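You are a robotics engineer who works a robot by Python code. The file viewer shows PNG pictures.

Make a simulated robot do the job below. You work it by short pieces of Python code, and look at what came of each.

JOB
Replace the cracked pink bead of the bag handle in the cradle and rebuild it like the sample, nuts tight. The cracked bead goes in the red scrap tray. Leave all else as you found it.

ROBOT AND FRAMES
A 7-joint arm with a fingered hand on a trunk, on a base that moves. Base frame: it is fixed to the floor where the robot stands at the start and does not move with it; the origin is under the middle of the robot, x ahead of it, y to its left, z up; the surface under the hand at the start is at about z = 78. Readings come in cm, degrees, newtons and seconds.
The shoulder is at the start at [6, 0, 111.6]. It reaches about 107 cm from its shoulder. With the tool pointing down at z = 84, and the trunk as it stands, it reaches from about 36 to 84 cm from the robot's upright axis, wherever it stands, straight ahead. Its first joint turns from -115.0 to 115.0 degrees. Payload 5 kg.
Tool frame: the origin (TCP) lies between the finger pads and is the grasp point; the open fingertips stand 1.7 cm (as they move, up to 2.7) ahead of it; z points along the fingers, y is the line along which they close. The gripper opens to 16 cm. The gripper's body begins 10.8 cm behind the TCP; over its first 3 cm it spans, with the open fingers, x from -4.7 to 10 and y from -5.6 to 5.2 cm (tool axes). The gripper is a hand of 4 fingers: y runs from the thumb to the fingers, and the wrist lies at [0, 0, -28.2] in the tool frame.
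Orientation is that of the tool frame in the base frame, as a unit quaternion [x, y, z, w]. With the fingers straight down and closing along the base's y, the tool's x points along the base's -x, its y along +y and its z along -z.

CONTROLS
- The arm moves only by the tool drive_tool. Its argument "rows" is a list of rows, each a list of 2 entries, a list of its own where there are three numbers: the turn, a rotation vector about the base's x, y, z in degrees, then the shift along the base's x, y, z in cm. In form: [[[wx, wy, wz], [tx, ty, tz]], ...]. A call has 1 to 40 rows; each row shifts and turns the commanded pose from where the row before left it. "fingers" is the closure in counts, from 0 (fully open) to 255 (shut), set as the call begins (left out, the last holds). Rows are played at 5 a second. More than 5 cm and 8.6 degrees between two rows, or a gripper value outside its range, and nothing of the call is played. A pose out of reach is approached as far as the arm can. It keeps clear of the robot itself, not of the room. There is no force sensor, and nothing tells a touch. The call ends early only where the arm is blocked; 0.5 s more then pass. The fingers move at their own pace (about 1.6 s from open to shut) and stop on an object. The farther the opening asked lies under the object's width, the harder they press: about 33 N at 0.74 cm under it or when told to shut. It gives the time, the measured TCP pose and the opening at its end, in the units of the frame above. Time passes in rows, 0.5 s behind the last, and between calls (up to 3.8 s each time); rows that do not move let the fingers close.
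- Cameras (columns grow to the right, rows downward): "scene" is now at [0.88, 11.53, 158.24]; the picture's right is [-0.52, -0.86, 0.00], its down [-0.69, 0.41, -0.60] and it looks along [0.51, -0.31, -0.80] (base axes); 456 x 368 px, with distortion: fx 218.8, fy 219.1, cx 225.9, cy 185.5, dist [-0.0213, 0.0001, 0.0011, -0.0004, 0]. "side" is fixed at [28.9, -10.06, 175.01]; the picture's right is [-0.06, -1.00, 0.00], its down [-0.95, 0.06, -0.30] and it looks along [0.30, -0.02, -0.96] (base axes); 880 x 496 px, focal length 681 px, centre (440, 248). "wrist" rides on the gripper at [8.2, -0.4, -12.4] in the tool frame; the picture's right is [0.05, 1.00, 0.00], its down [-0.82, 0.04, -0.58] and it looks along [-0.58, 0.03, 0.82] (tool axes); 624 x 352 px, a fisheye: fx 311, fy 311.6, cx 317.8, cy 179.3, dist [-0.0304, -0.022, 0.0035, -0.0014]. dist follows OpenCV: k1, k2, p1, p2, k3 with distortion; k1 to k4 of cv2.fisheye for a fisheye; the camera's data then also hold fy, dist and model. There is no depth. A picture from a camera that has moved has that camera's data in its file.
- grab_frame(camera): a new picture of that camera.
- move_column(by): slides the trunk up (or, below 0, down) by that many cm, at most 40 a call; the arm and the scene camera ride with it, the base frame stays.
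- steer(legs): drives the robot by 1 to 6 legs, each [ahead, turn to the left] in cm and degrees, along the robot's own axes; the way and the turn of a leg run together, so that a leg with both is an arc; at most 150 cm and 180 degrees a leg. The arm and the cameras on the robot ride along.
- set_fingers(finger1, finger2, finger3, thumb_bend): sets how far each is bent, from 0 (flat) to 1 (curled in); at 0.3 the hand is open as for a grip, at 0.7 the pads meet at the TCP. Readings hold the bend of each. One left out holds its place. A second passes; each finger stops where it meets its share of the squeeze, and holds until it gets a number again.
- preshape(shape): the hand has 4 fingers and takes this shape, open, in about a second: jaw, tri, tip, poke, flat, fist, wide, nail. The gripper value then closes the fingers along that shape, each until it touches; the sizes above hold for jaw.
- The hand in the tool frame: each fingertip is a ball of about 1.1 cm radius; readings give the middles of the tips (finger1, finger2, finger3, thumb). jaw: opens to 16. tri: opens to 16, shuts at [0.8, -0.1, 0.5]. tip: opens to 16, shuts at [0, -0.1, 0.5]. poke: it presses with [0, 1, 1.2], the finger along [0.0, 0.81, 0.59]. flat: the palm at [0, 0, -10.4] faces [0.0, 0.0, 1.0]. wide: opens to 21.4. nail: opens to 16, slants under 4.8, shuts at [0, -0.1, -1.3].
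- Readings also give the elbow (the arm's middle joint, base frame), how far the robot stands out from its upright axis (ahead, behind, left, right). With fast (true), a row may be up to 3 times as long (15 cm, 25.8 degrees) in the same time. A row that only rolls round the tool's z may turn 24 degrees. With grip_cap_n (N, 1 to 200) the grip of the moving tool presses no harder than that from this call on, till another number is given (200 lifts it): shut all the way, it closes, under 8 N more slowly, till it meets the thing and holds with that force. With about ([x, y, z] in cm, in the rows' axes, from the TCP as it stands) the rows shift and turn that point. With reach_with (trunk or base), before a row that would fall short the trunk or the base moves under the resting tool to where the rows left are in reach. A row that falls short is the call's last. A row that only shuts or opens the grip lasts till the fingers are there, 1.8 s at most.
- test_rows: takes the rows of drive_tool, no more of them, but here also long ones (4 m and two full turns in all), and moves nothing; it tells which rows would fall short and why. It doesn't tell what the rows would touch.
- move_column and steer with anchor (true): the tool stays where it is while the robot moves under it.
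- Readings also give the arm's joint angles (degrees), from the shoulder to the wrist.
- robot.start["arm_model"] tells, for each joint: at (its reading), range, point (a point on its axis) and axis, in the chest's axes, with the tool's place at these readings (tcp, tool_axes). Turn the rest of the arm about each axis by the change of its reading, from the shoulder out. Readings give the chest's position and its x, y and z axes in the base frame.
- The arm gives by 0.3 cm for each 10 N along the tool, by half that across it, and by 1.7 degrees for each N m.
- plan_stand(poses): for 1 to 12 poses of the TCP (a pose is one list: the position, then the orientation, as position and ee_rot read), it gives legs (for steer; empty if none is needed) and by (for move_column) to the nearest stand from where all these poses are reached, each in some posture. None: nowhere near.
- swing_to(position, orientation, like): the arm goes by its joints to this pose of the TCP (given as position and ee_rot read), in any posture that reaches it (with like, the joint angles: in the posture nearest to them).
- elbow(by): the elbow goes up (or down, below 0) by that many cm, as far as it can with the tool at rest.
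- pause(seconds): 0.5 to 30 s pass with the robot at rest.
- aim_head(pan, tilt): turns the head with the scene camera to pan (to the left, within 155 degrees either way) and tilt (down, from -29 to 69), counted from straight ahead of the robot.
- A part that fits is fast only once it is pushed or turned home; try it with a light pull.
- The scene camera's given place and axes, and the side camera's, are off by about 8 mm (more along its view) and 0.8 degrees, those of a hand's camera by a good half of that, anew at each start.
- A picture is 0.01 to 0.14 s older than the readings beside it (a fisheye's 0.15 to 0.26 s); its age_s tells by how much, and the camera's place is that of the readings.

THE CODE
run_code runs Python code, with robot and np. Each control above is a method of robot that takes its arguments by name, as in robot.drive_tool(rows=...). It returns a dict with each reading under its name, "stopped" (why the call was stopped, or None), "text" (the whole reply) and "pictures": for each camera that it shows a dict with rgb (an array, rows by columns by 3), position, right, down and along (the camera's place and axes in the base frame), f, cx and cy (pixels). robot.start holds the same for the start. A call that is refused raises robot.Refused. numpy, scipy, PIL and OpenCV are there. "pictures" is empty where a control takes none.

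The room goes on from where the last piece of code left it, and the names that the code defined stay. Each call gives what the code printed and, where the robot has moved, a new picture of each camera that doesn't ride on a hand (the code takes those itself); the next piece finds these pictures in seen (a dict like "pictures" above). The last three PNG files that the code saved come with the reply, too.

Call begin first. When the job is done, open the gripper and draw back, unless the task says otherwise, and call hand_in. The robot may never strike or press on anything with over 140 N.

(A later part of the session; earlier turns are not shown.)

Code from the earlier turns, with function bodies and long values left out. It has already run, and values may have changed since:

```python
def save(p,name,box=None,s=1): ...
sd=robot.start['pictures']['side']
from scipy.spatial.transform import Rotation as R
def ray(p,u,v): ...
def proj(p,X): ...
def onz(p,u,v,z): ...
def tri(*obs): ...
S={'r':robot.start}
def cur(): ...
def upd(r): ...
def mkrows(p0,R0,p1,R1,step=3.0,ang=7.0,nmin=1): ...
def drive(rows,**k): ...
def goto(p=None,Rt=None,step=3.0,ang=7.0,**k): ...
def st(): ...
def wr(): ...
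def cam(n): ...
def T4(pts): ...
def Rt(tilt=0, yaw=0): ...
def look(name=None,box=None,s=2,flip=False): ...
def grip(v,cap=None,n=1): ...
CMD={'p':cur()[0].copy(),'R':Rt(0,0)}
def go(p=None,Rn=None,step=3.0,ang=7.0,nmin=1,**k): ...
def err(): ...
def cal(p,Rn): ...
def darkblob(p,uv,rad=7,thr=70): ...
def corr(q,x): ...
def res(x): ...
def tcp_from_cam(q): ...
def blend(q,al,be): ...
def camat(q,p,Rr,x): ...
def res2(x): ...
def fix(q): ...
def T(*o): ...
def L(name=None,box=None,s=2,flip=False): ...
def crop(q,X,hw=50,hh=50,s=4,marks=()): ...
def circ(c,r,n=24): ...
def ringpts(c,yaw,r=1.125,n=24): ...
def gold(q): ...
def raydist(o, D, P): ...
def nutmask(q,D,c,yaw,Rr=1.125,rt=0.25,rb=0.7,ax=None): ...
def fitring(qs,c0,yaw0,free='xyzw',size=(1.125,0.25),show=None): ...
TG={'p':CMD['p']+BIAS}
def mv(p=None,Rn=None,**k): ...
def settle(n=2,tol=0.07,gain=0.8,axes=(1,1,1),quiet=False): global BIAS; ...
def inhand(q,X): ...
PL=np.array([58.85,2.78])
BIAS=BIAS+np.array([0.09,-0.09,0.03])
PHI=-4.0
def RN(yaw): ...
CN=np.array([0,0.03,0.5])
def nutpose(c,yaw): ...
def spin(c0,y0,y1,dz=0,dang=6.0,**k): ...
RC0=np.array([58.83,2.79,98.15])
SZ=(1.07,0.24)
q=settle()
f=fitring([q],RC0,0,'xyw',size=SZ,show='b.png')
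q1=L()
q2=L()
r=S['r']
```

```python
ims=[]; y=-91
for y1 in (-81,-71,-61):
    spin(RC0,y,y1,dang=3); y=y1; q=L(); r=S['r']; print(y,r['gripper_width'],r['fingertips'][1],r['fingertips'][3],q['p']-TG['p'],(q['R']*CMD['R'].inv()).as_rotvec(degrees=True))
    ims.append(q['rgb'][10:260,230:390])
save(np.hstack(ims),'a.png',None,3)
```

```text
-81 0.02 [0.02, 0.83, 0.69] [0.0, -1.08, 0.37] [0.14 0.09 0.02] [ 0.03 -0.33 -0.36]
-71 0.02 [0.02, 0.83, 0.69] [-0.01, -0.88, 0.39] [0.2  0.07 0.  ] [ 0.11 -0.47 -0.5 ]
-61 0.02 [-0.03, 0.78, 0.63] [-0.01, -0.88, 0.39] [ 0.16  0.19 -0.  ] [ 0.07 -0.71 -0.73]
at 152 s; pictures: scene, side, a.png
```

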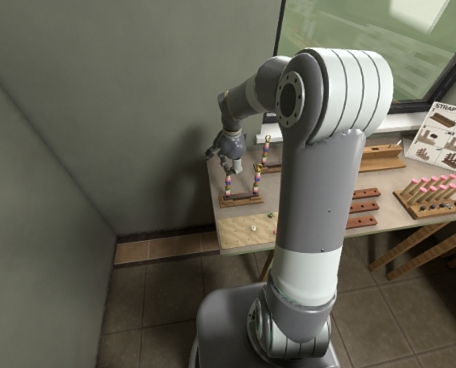

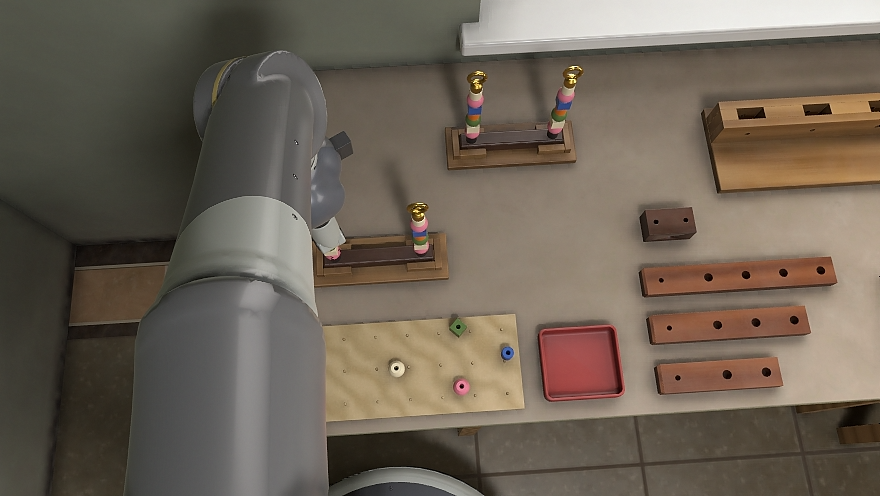

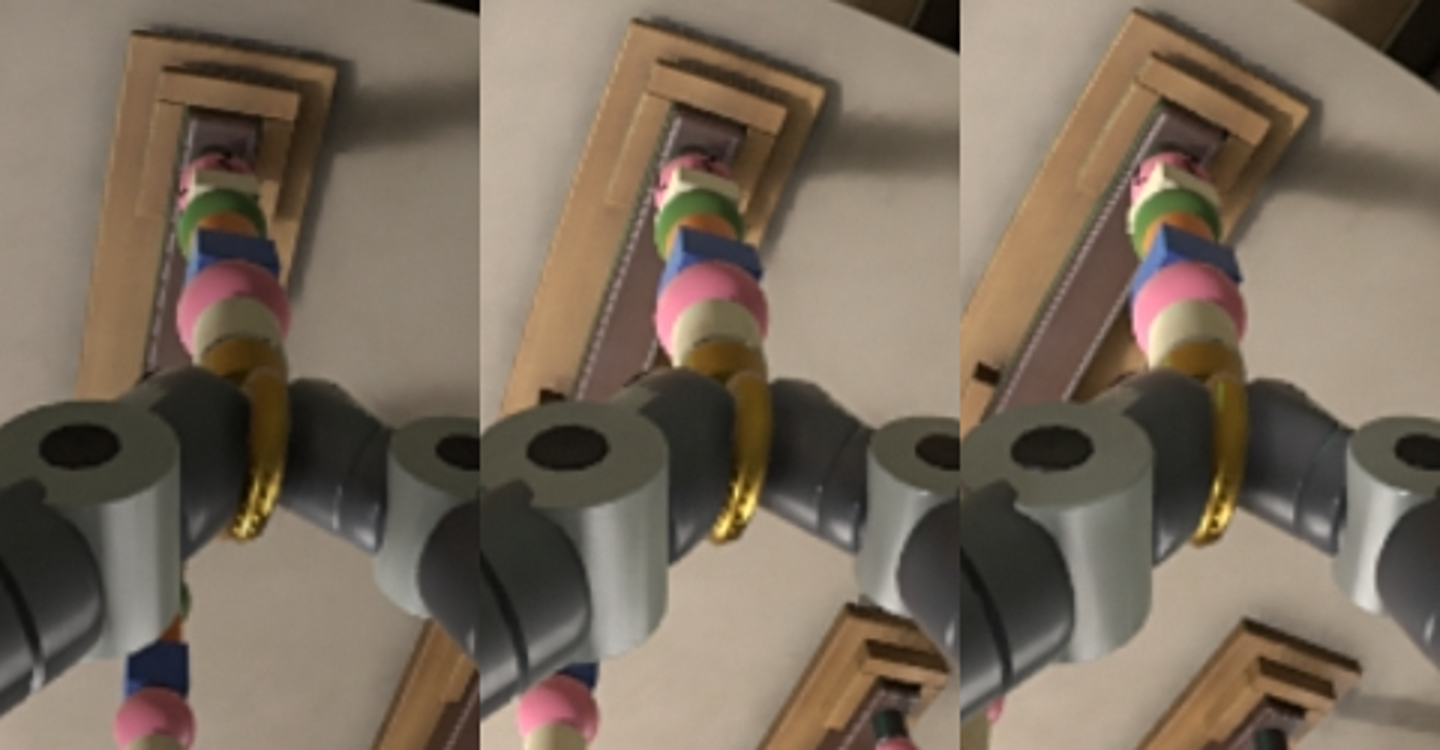

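```python
ims=[]
BIAS=BIAS+np.array([0.1,0.08,0])
for y1 in (-30,10,48):
    spin(RC0,y,y1,dang=5); y=y1; q=L(); r=S['r']; print(y,r['gripper_width'],r['fingertips'][1],r['fingertips'][3],q['p']-TG['p'],(q['R']*CMD['R'].inv()).as_rotvec(degrees=True),r['joint angles'])
    ims.append(q['rgb'][10:260,230:390])
save(np.hstack(ims),'a.png',None,3)
```

```text
-30 0.02 [-0.03, 0.78, 0.63] [-0.01, -0.88, 0.39] [-0.01  0.16  0.01] [ 0.56 -0.36 -0.12] [16.0, 21.7, 20.6, 104.9, -21.0, 60.9, -70.4]
10 0.02 [-0.03, 0.78, 0.63] [-0.01, -0.88, 0.39] [ 0.06  0.11 -0.02] [ 0.62  0.19 -0.11] [21.6, 25.0, 27.8, 101.6, -26.3, 66.6, -109.5]
48 0.02 [-0.03, 0.78, 0.63] [-0.01, -0.88, 0.39] [-0.03  0.06  0.  ] [ 0.55  0.44 -0.42] [25.3, 28.0, 34.1, 99.2, -33.2, 71.7, -144.5]
at 159 s; pictures: scene, side, a.png
```

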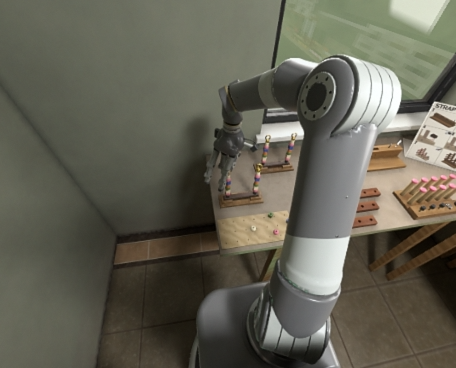

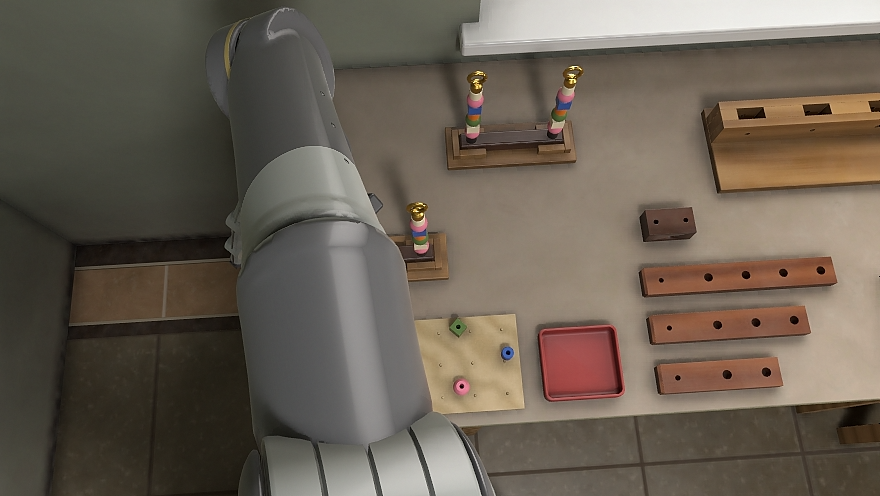

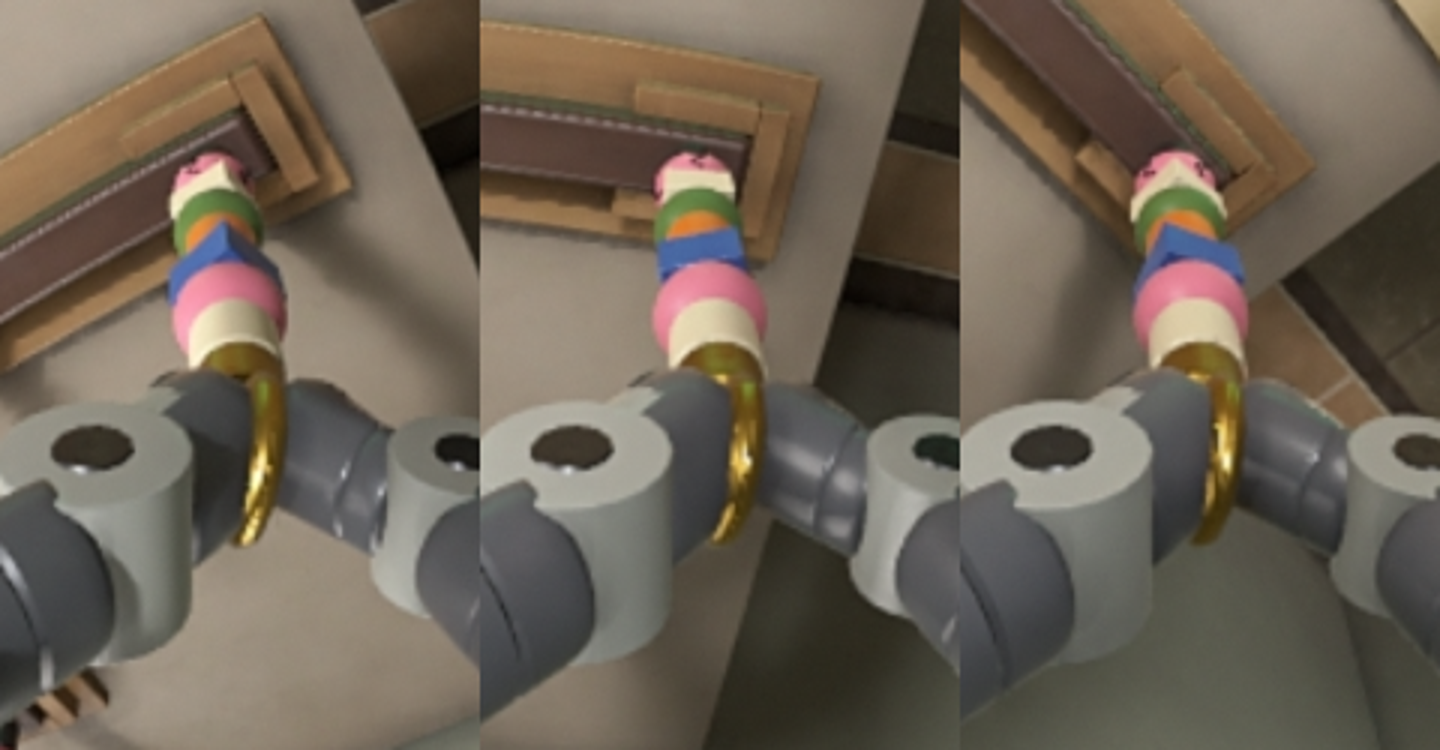

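```python
grip(235,None,2); grip(185,None,2)
qs=[L()]
for y1 in (-20,-80):
    spin(RC0,y,y1,dang=8); y=y1; qs.append(L())
f=fitring(qs,RC0,128,'xyzw',size=SZ,show='a.png'); print(f)
for q in qs: 
    g=fitring([q],f[:3],f[3],'xyw',size=SZ); print(g,inhand(q,g[:3]))
```

```text
[ 58.82   2.76  98.13 126.26   1.07   0.24]
[ 58.81   2.72  98.13 124.8    1.07   0.24] [0.14 0.06 0.44]
[ 58.86   2.77  98.13 126.92   1.07   0.24] [ 0.05 -0.1   0.48]
[ 58.79   2.76  98.13 127.07   1.07   0.24] [-0.07 -0.01  0.49]
at 167 s; pictures: scene, side, a.png
```

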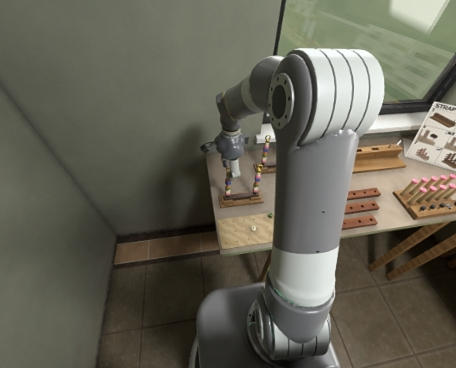

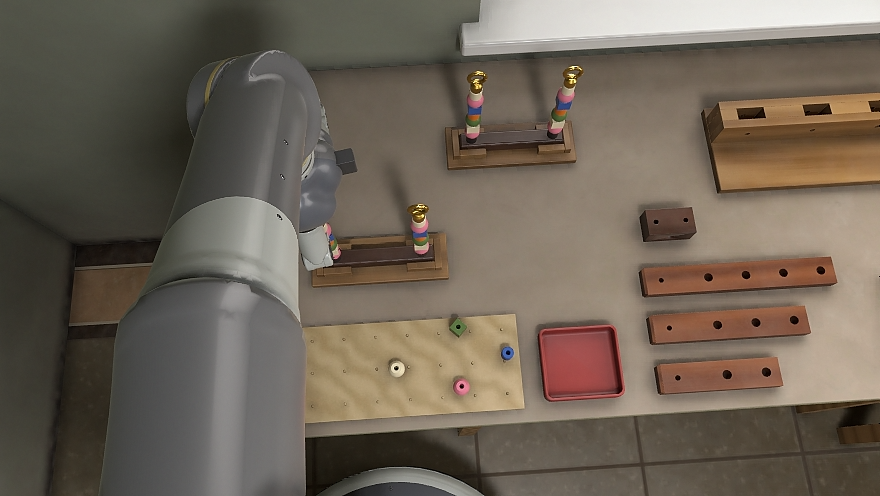

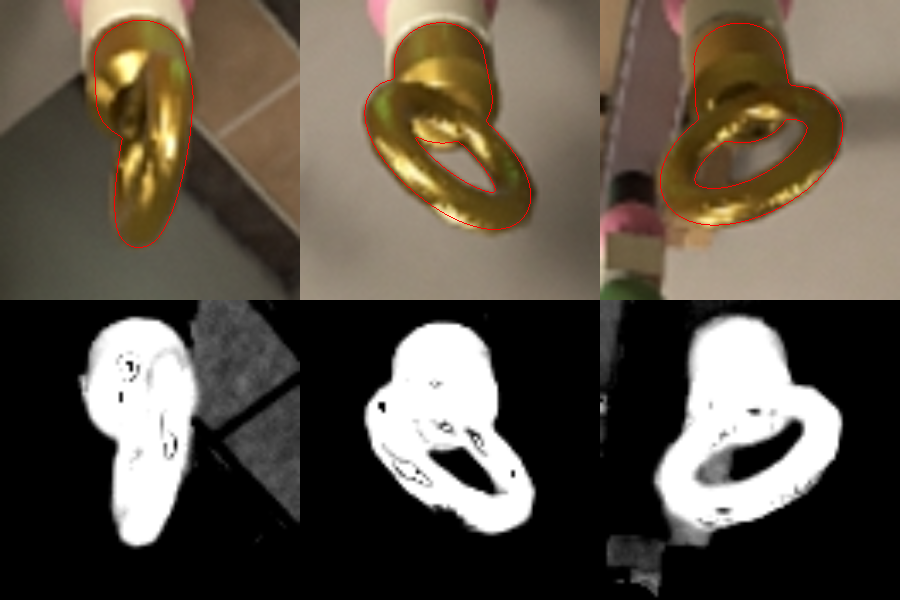

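```python
PHI=-8.0
RC0=np.array([58.83,2.77,98.17]); TOT=126.3
def center_on_ring(c,yaw,ang,n=2):
    global BIAS
    for i in range(n+1):
        q=L(); g=fitring([q],c,ang,'xy',size=SZ); e=inhand(q,g[:3])-CN
        eb=q['R'].apply(e); eb[2]=0
        ez=q['p'][2]-TG['p'][2]
        if np.abs(eb).max()<0.06 or i==n: break
        BIAS=BIAS-0.8*eb+np.array([0,0,0.5*ez]); mv()
    print('ring in hand',e+CN,'bias',BIAS); return q
def hs(q):
    r=S['r']; print(r['gripper_width'],r['fingertips'][1],r['fingertips'][3],q['p']-TG['p'],(CMD['R'].inv()*q['R']).as_rotvec(degrees=True),r['joint angles'][-1])
mv(*nutpose(RC0,y)); spin(RC0,y,-144,dang=8); y=-144
q=center_on_ring(RC0,y,TOT)
grip(225,33,2); grip(255,33,4); qa=L(); hs(qa)
spin(RC0,y,50,dz=0.05,dang=6); y=50; RC0[2]+=0.05; qb=L(); hs(qb)
mv(TG['p']+[0,0,0.35],step=0.12); qc=L(); hs(qc)
save(np.hstack([qq['rgb'][10:260,230:390] for qq in (qa,qb,qc)]),'a.png',None,3)
```

```text
ring in hand [-0.    0.07  0.46] bias [ 0.01  0.06 -0.11]
0.0 [0.04, 0.77, 0.58] [-0.05, -1.03, 0.4] [-0.02  0.05  0.1 ] [0.02 0.05 0.08] 50.0
0.0 [0.06, 0.6, 0.58] [-0.01, -0.93, 0.33] [-0.02  0.03  0.08] [-0.64 -0.04 -0.06] -150.1
0.0 [0.06, 0.6, 0.58] [0.0, -1.05, 0.32] [ 0.14  0.03 -0.21] [-0.5   0.07  0.11] -150.1
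at 184 s; pictures: scene, side, a.png
```

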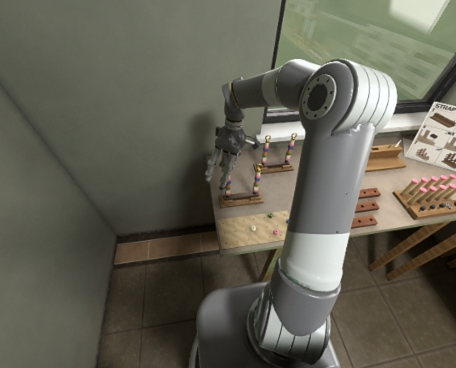

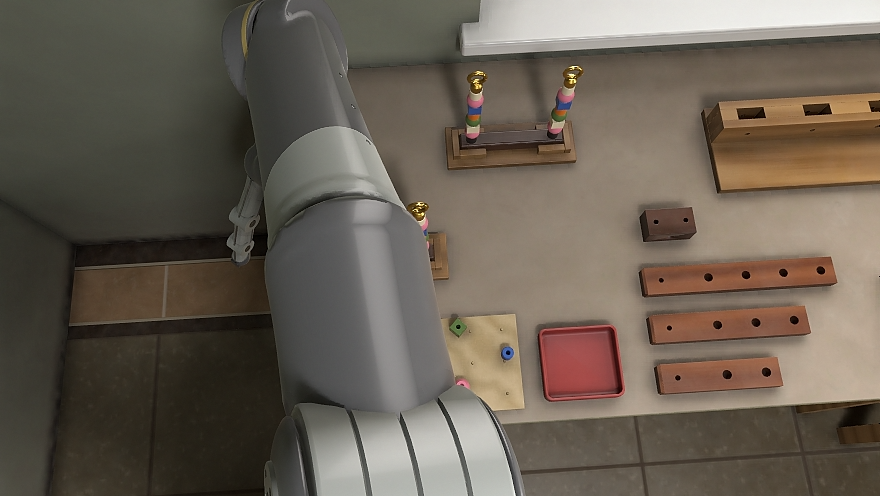

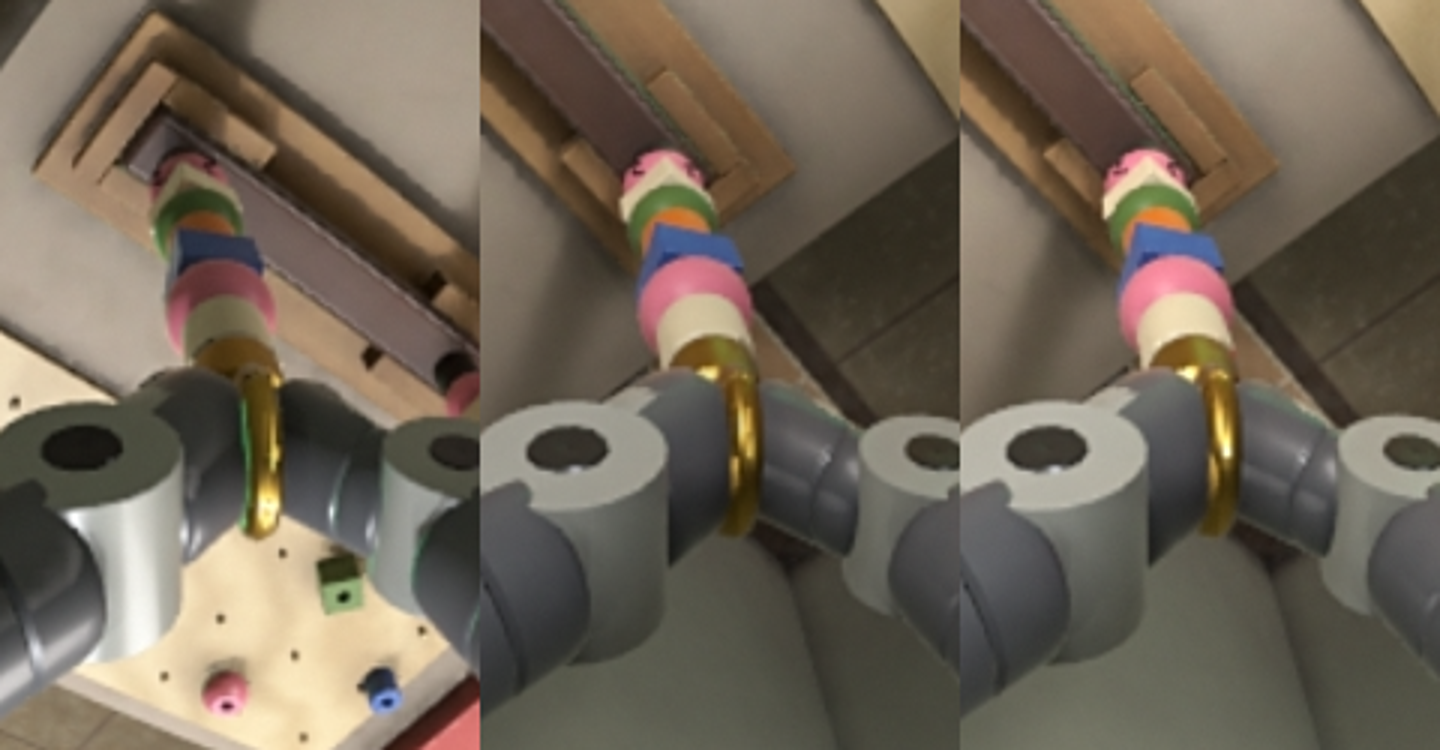

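```python
def release_measure(guess,ys=(-20,-80),show='b.png'):
    global y
    grip(235,None,2); grip(185,None,2)
    qs=[L()]
    for y1 in ys:
        spin(RC0,y,y1,dang=8); y=y1; qs.append(L())
    f=fitring(qs,RC0,guess,'xyzw',size=SZ,show=show); print('ring',f); return f,qs
mv(TG['p']-[0,0,0.35],step=0.12)
f,qs=release_measure(TOT+186); TOT=f[3]
```

```text
ring [ 58.87   2.71  98.31 315.85   1.07   0.24]
at 194 s; pictures: scene, side, b.png
```

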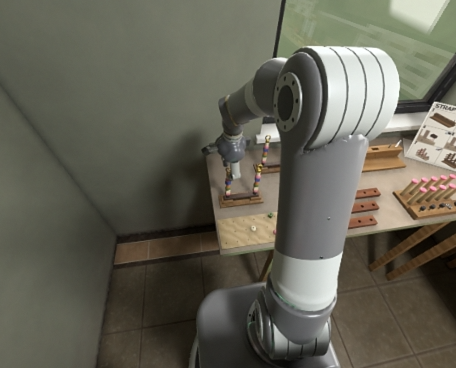

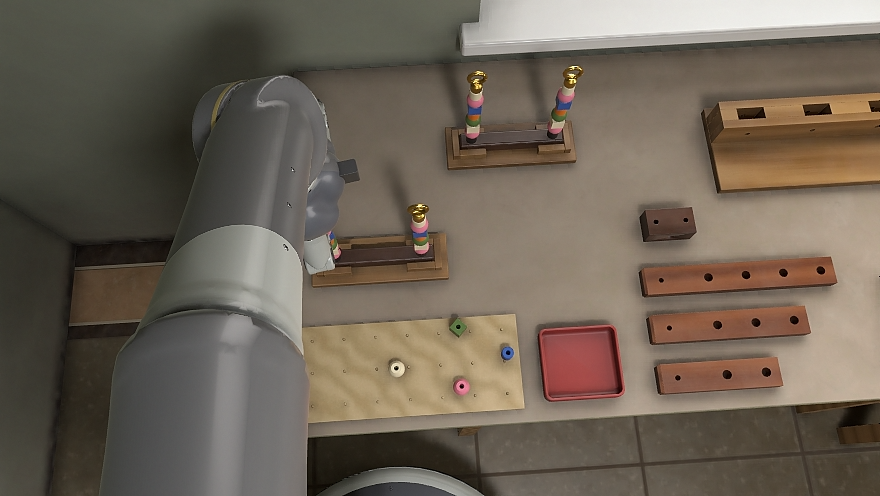

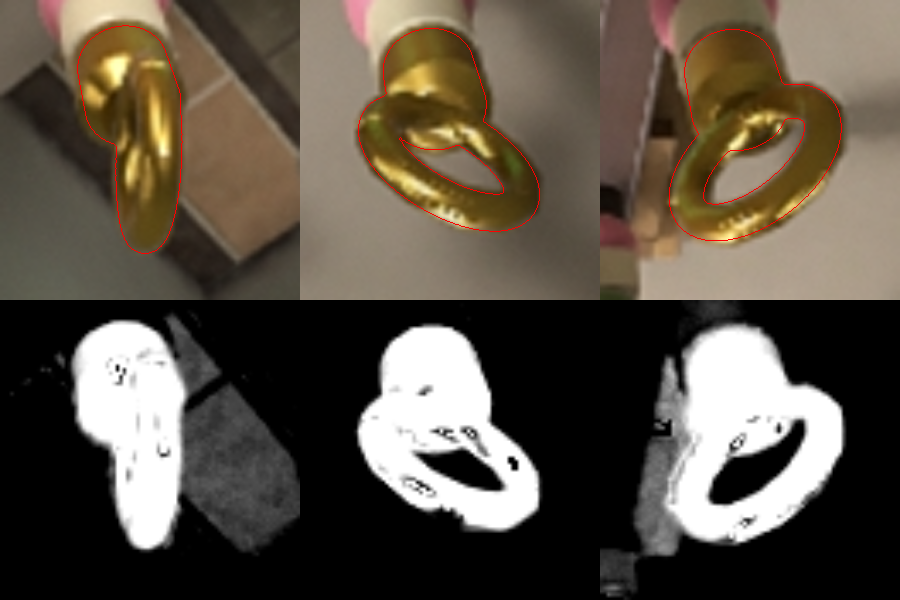

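```python
def stroke_up(dz=0.1,lift=0.5):
    global y,TOT
    y0=(TOT-90+180)%180-180   # in [-180,0)
    if y0<-150: y0+=180
    mv(*nutpose(RC0,y)); spin(RC0,y,y0,dang=8); y=y0
    q=center_on_ring(RC0,y,TOT)
    grip(225,33,2); grip(255,33,4); qa=L(); hs(qa)
    spin(RC0,y,50,dz=dz,dang=6); TOT+=50-y-4; y=50; RC0[2]+=dz; qb=L(); hs(qb)
    mv(TG['p']+[0,0,lift],step=0.12); qc=L(); hs(qc)
    save(np.hstack([qq['rgb'][40:200,250:370] for qq in (qa,qb,qc)]),'a.png',None,4)
    return qa,qb,qc
RC0=np.array([58.85,2.75,98.31])
qa,qb,qc=stroke_up(); print(TOT)
```

```text
ring in hand [ 0.03 -0.    0.42] bias [ 0.01  0.06 -0.11]
0.0 [0.0, 0.76, 0.53] [0.04, -0.9, 0.43] [ 0.1  -0.   -0.03] [-0.22  0.05 -0.02] 40.0
0.0 [0.0, 0.76, 0.53] [-0.03, -0.95, 0.37] [ 0.02 -0.06 -0.01] [-0.91  0.13 -0.05] -150.0
0.0 [-0.06, 0.61, 0.58] [-0.03, -0.95, 0.37] [ 0.13 -0.05 -0.3 ] [-0.76  0.17  0.27] -149.9
496.0
at 209 s; pictures: scene, side, a.png
```

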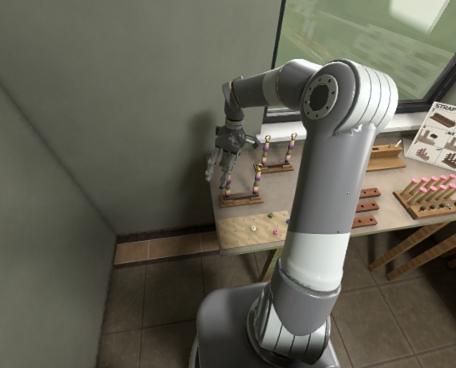

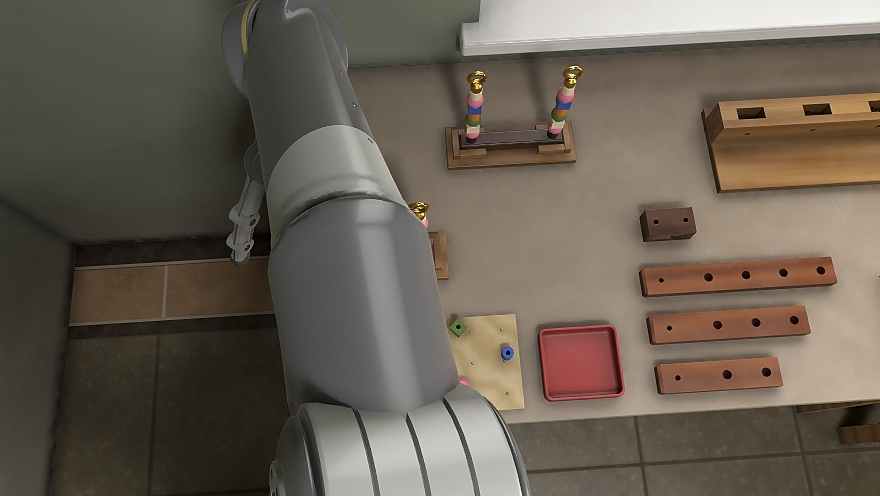

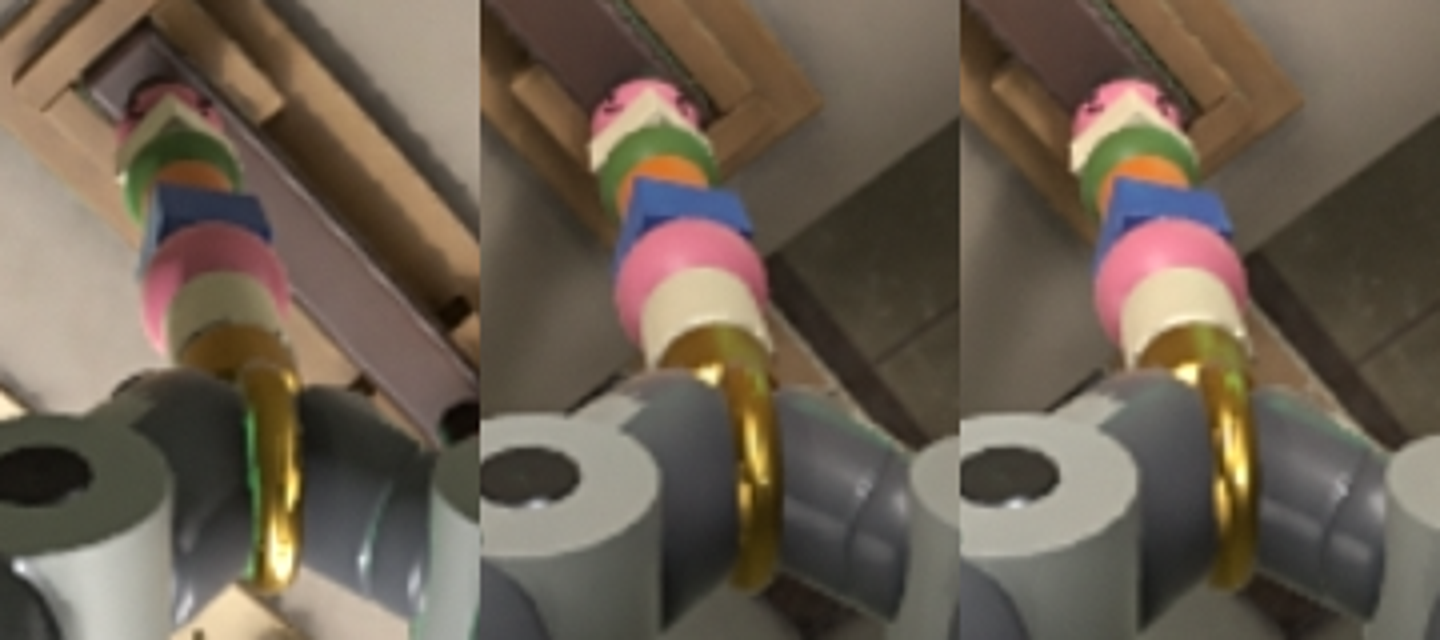

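```python
mv(TG['p']-[0,0,0.5],step=0.12); q=L(); hs(q)
f,qs=release_measure(TOT); TOT=f[3]
for q in qs: print(q['p']-q['cmd'][0]-BIAS,(q['cmd'][1].inv()*q['R']).as_rotvec(degrees=True))
```

```text
0.0 [-0.06, 0.61, 0.58] [-0.03, -0.95, 0.37] [ 0.18 -0.03 -0.09] [-0.74  0.21  0.17] -149.7
ring [ 58.9    2.73  98.23 499.23   1.07   0.24]
[ 0.18 -0.15 -0.15] [-0.14  0.12  0.21]
[ 0.19  0.04 -0.07] [ 0.05 -0.01  0.07]
[ 0.14 -0.03 -0.11] [0.02 0.05 0.11]
at 219 s; pictures: scene, side, b.png
```

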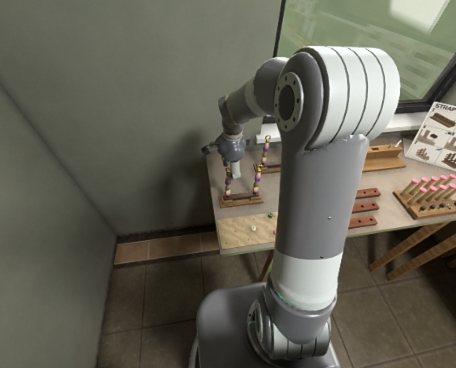

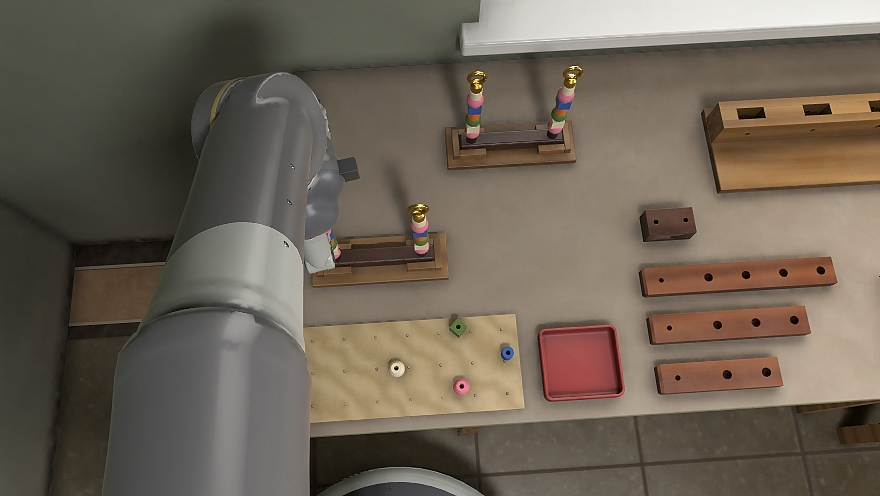

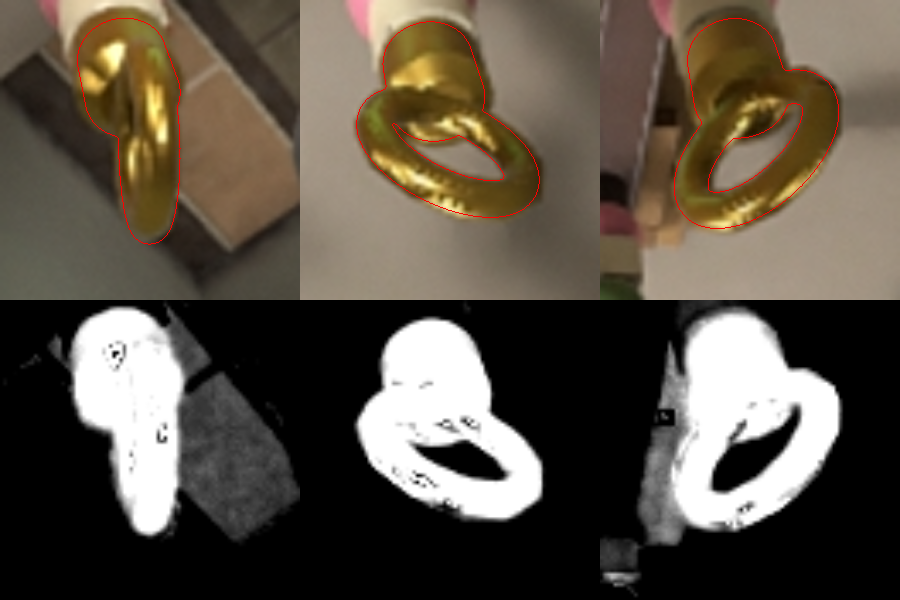

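```python
RC0=np.array([58.86,2.75,98.28])
qa,qb,qc=stroke_up(dz=0.06,lift=0.4); print(TOT)
```

```text
ring in hand [ 0.   -0.02  0.38] bias [ 0.01  0.06 -0.11]
0.02 [-0.05, 0.92, 0.62] [0.03, -1.15, 0.39] [ 0.07 -0.04 -0.14] [ 0.02 -0.    0.01] 36.7
0.01 [0.0, 0.78, 0.58] [0.05, -1.01, 0.26] [ 0.14 -0.05 -0.05] [-0.25 -0.24  0.27] -149.2
0.01 [0.03, 0.73, 0.56] [0.05, -1.01, 0.26] [ 0.14  0.03 -0.24] [-0.31 -0.17  0.32] -149.2
676.0
at 234 s; pictures: scene, side, a.png
```

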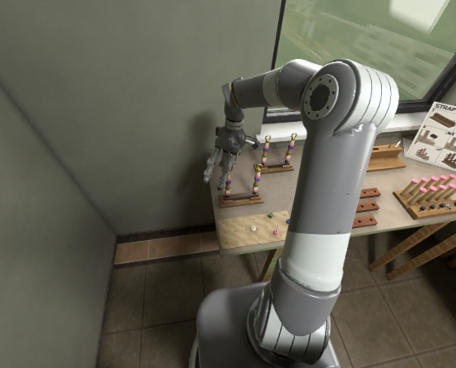

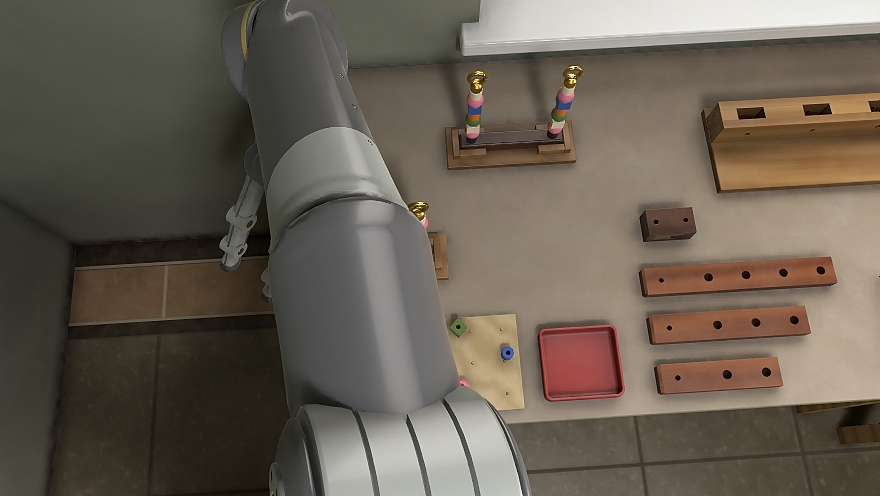

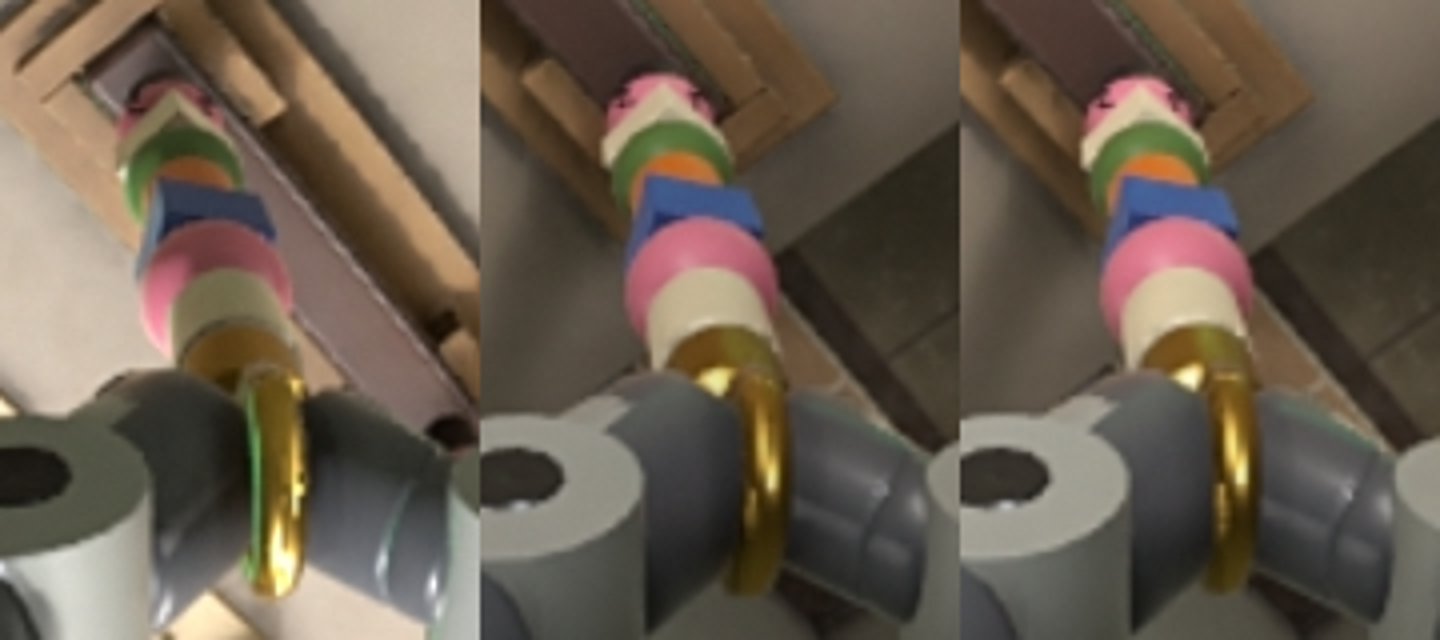

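```python
mv(TG['p']-[0,0,0.4],step=0.12)
f,qs=release_measure(TOT); TOT=f[3]
for q in qs: print(q['p']-q['cmd'][0]-BIAS)
BIAS[2]+=0.5*np.mean([(q['p']-q['cmd'][0]-BIAS)[2] for q in qs])
qa,qb,qc=stroke_up(dz=0.06,lift=0.4); print(TOT)
```

```text
ring [ 58.82   2.69  98.26 676.48   1.07   0.24]
[ 0.17  0.03 -0.25]
[ 0.14 -0.19 -0.26]
[ 0.19  0.03 -0.18]
ring in hand [ 0.   -0.03  0.48] bias [ 0.11 -0.01 -0.29]
0.0 [0.04, 0.84, 0.54] [-0.07, -0.89, 0.35] [0.07 0.04 0.01] [-0.04  0.06  0.15] 39.7
0.0 [0.0, 0.73, 0.42] [-0.04, -0.72, 0.38] [ 0.07  0.01 -0.02] [-0.48 -0.15 -0.04] -149.9
0.0 [0.0, 0.73, 0.42] [-0.04, -0.72, 0.38] [ 0.14  0.03 -0.09] [-0.4  -0.12  0.16] -149.8
856.0
at 260 s; pictures: scene, side, b.png, a.png
```

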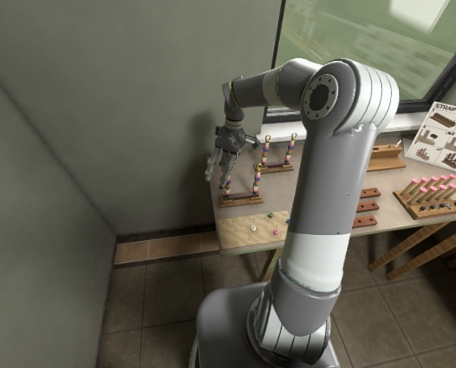

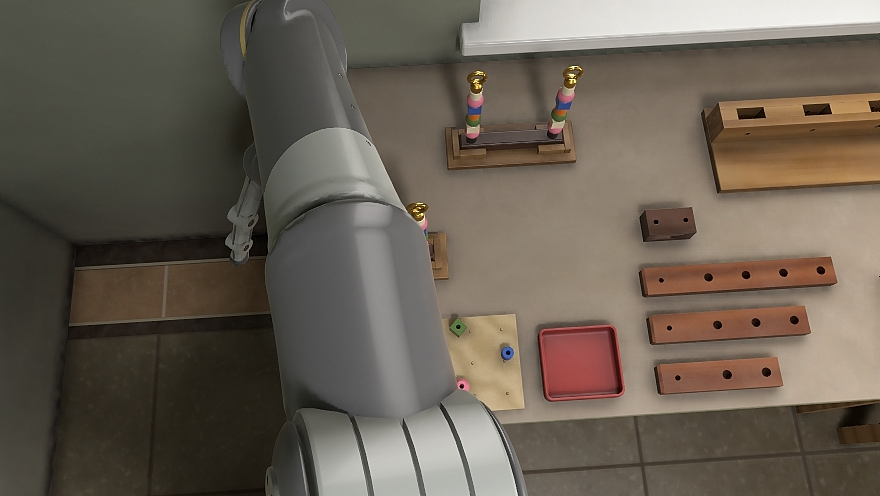

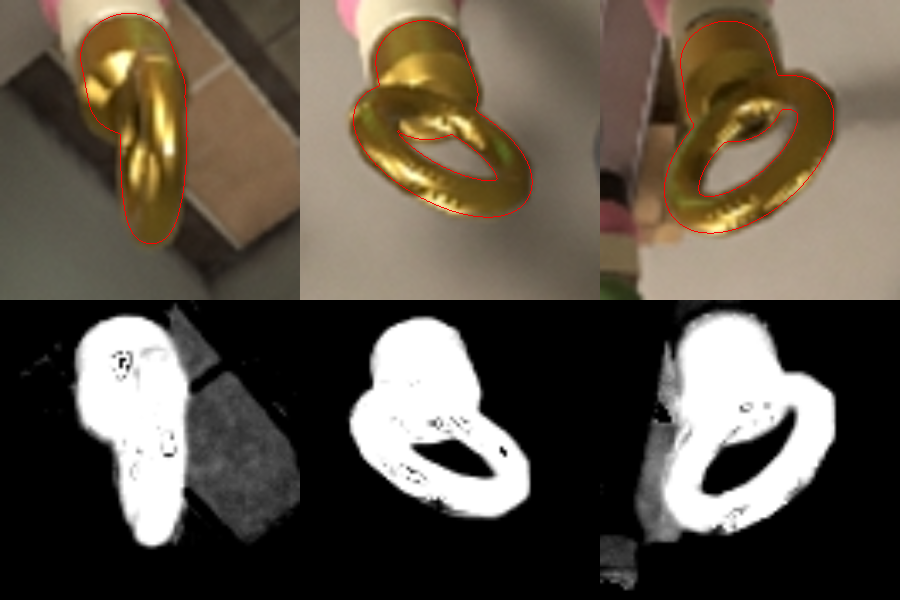

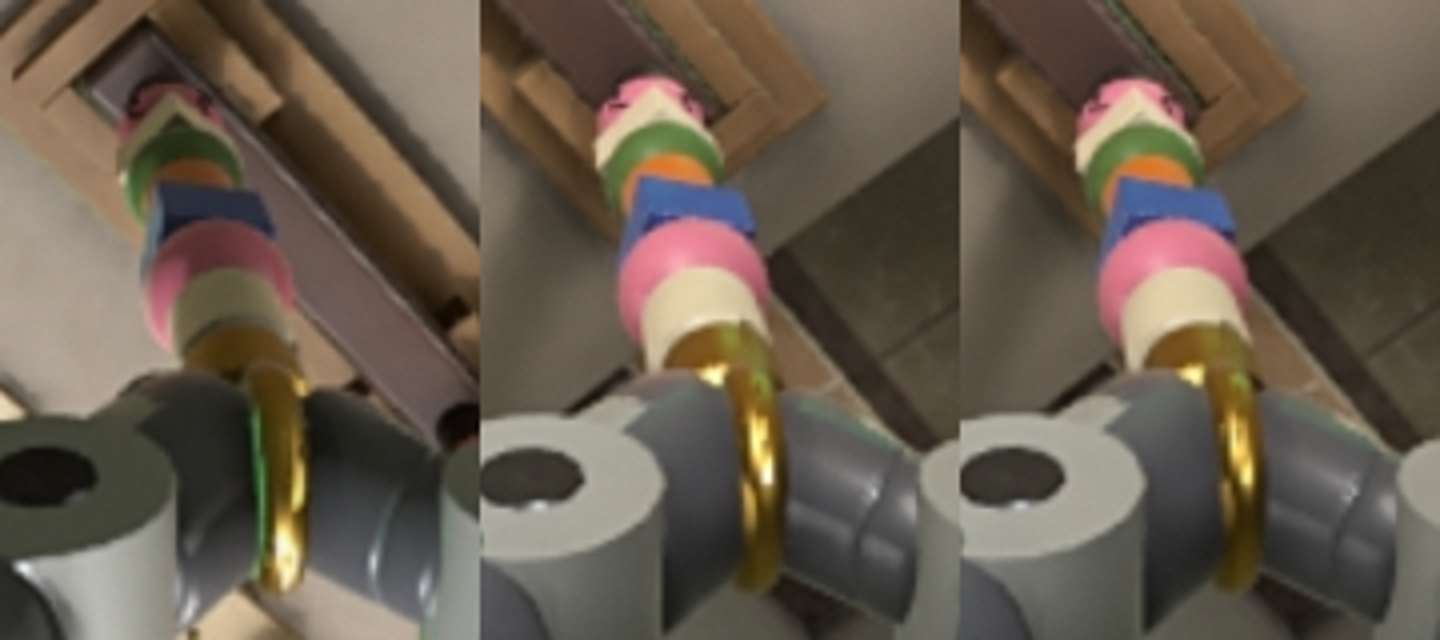

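```python
def again(lift=0.4):
    global TOT,qa,qb,qc,RC0
    mv(TG['p']-[0,0,lift],step=0.12)
    f,qs=release_measure(TOT); TOT=f[3]
    ez=np.mean([(q['p']-q['cmd'][0]-BIAS)[2] for q in qs]); BIAS[2]+=0.7*ez
    RC0[2]=0.5*(RC0[2]+f[2])
    qa,qb,qc=stroke_up(dz=0.04,lift=lift); print(TOT,RC0)
again()
```

```text
ring [ 58.87   2.83  98.37 858.55   1.07   0.24]
ring in hand [ 0.01 -0.02  0.48] bias [ 0.2  -0.07 -0.38]
0.0 [-0.01, 0.77, 0.63] [-0.05, -0.89, 0.32] [ 0.13  0.18 -0.01] [-0.08  0.24  0.16] 37.6
0.0 [0.02, 0.73, 0.52] [0.06, -0.77, 0.36] [ 0.04 -0.08  0.03] [-0.36 -0.    0.06] -149.8
0.0 [0.02, 0.73, 0.52] [0.06, -0.77, 0.36] [-0.04  0.08 -0.11] [-0.39  0.01  0.22] -149.6
1036.0 [58.86  2.75 98.43]
at 286 s; pictures: scene, side, b.png, a.png
```

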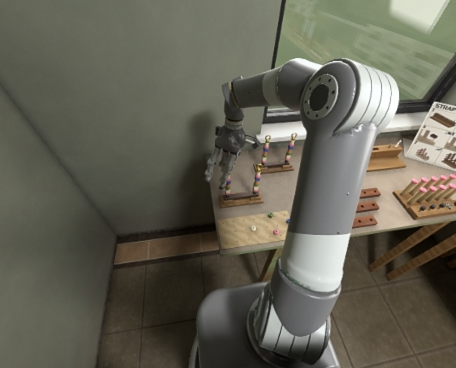

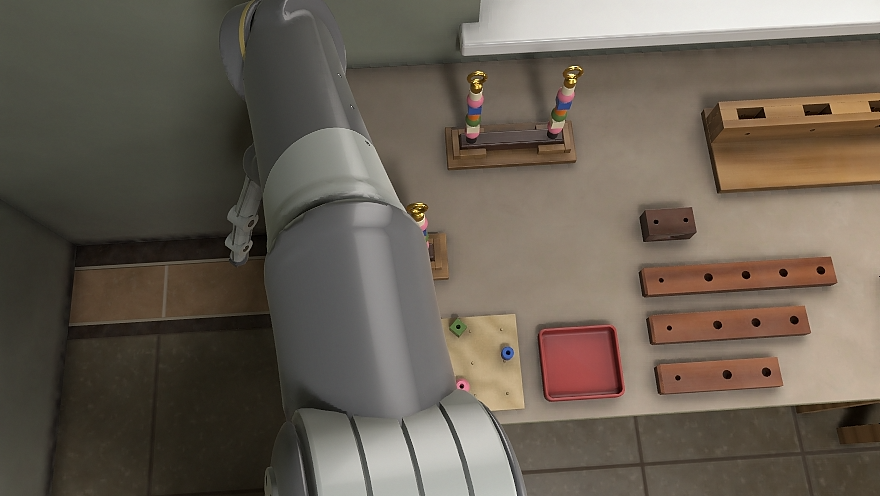

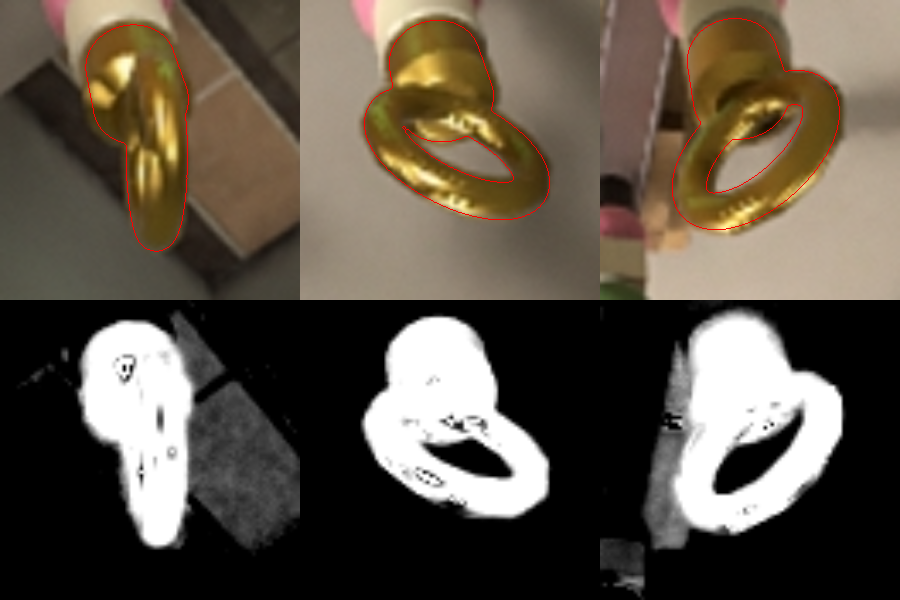

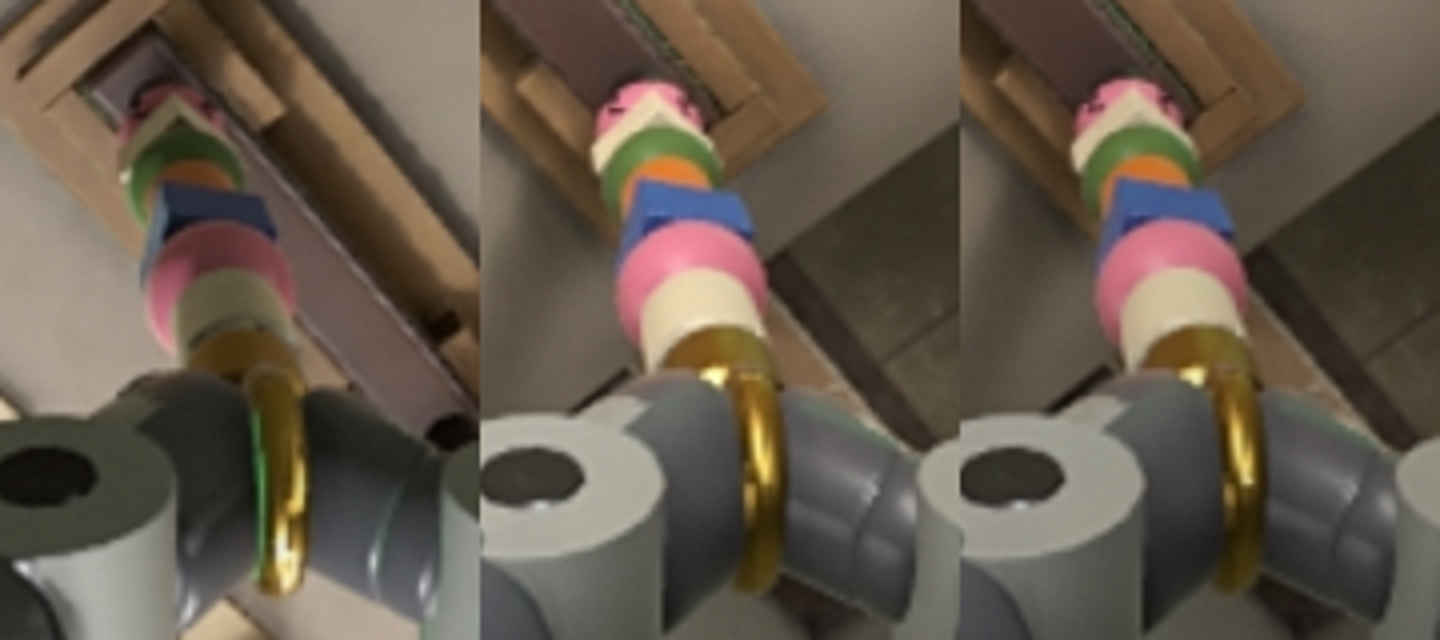

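```python
mv(TG['p']-[0,0,0.4],step=0.12)
f,qs=release_measure(TOT); TOT=f[3]
mv(TG['p']+[0,0,4]); mv((58.85,7,102),Rt(30,-90)); mv((58.85,4.5,90),Rt(30,-90)); q=L(); hs(q)
save(q,'a.png',None,2); save(crop(q,(*PL,96.5),40,60,7),'c.png')
print(fitring([q],RC0,TOT,'xzw',size=SZ))
```

```text
ring [  58.84    2.79   98.39 1037.55    1.07    0.24]
4.48 [0.0, 3.2, 0.63] [-0.04, -3.4, 0.44] [-0.02  0.14  0.19] [-0.16 -0.05  0.46] 24.1
[  58.98    2.75   98.42 1038.24    1.07    0.24]
at 300 s; pictures: scene, side, b.png, a.png, c.png
```

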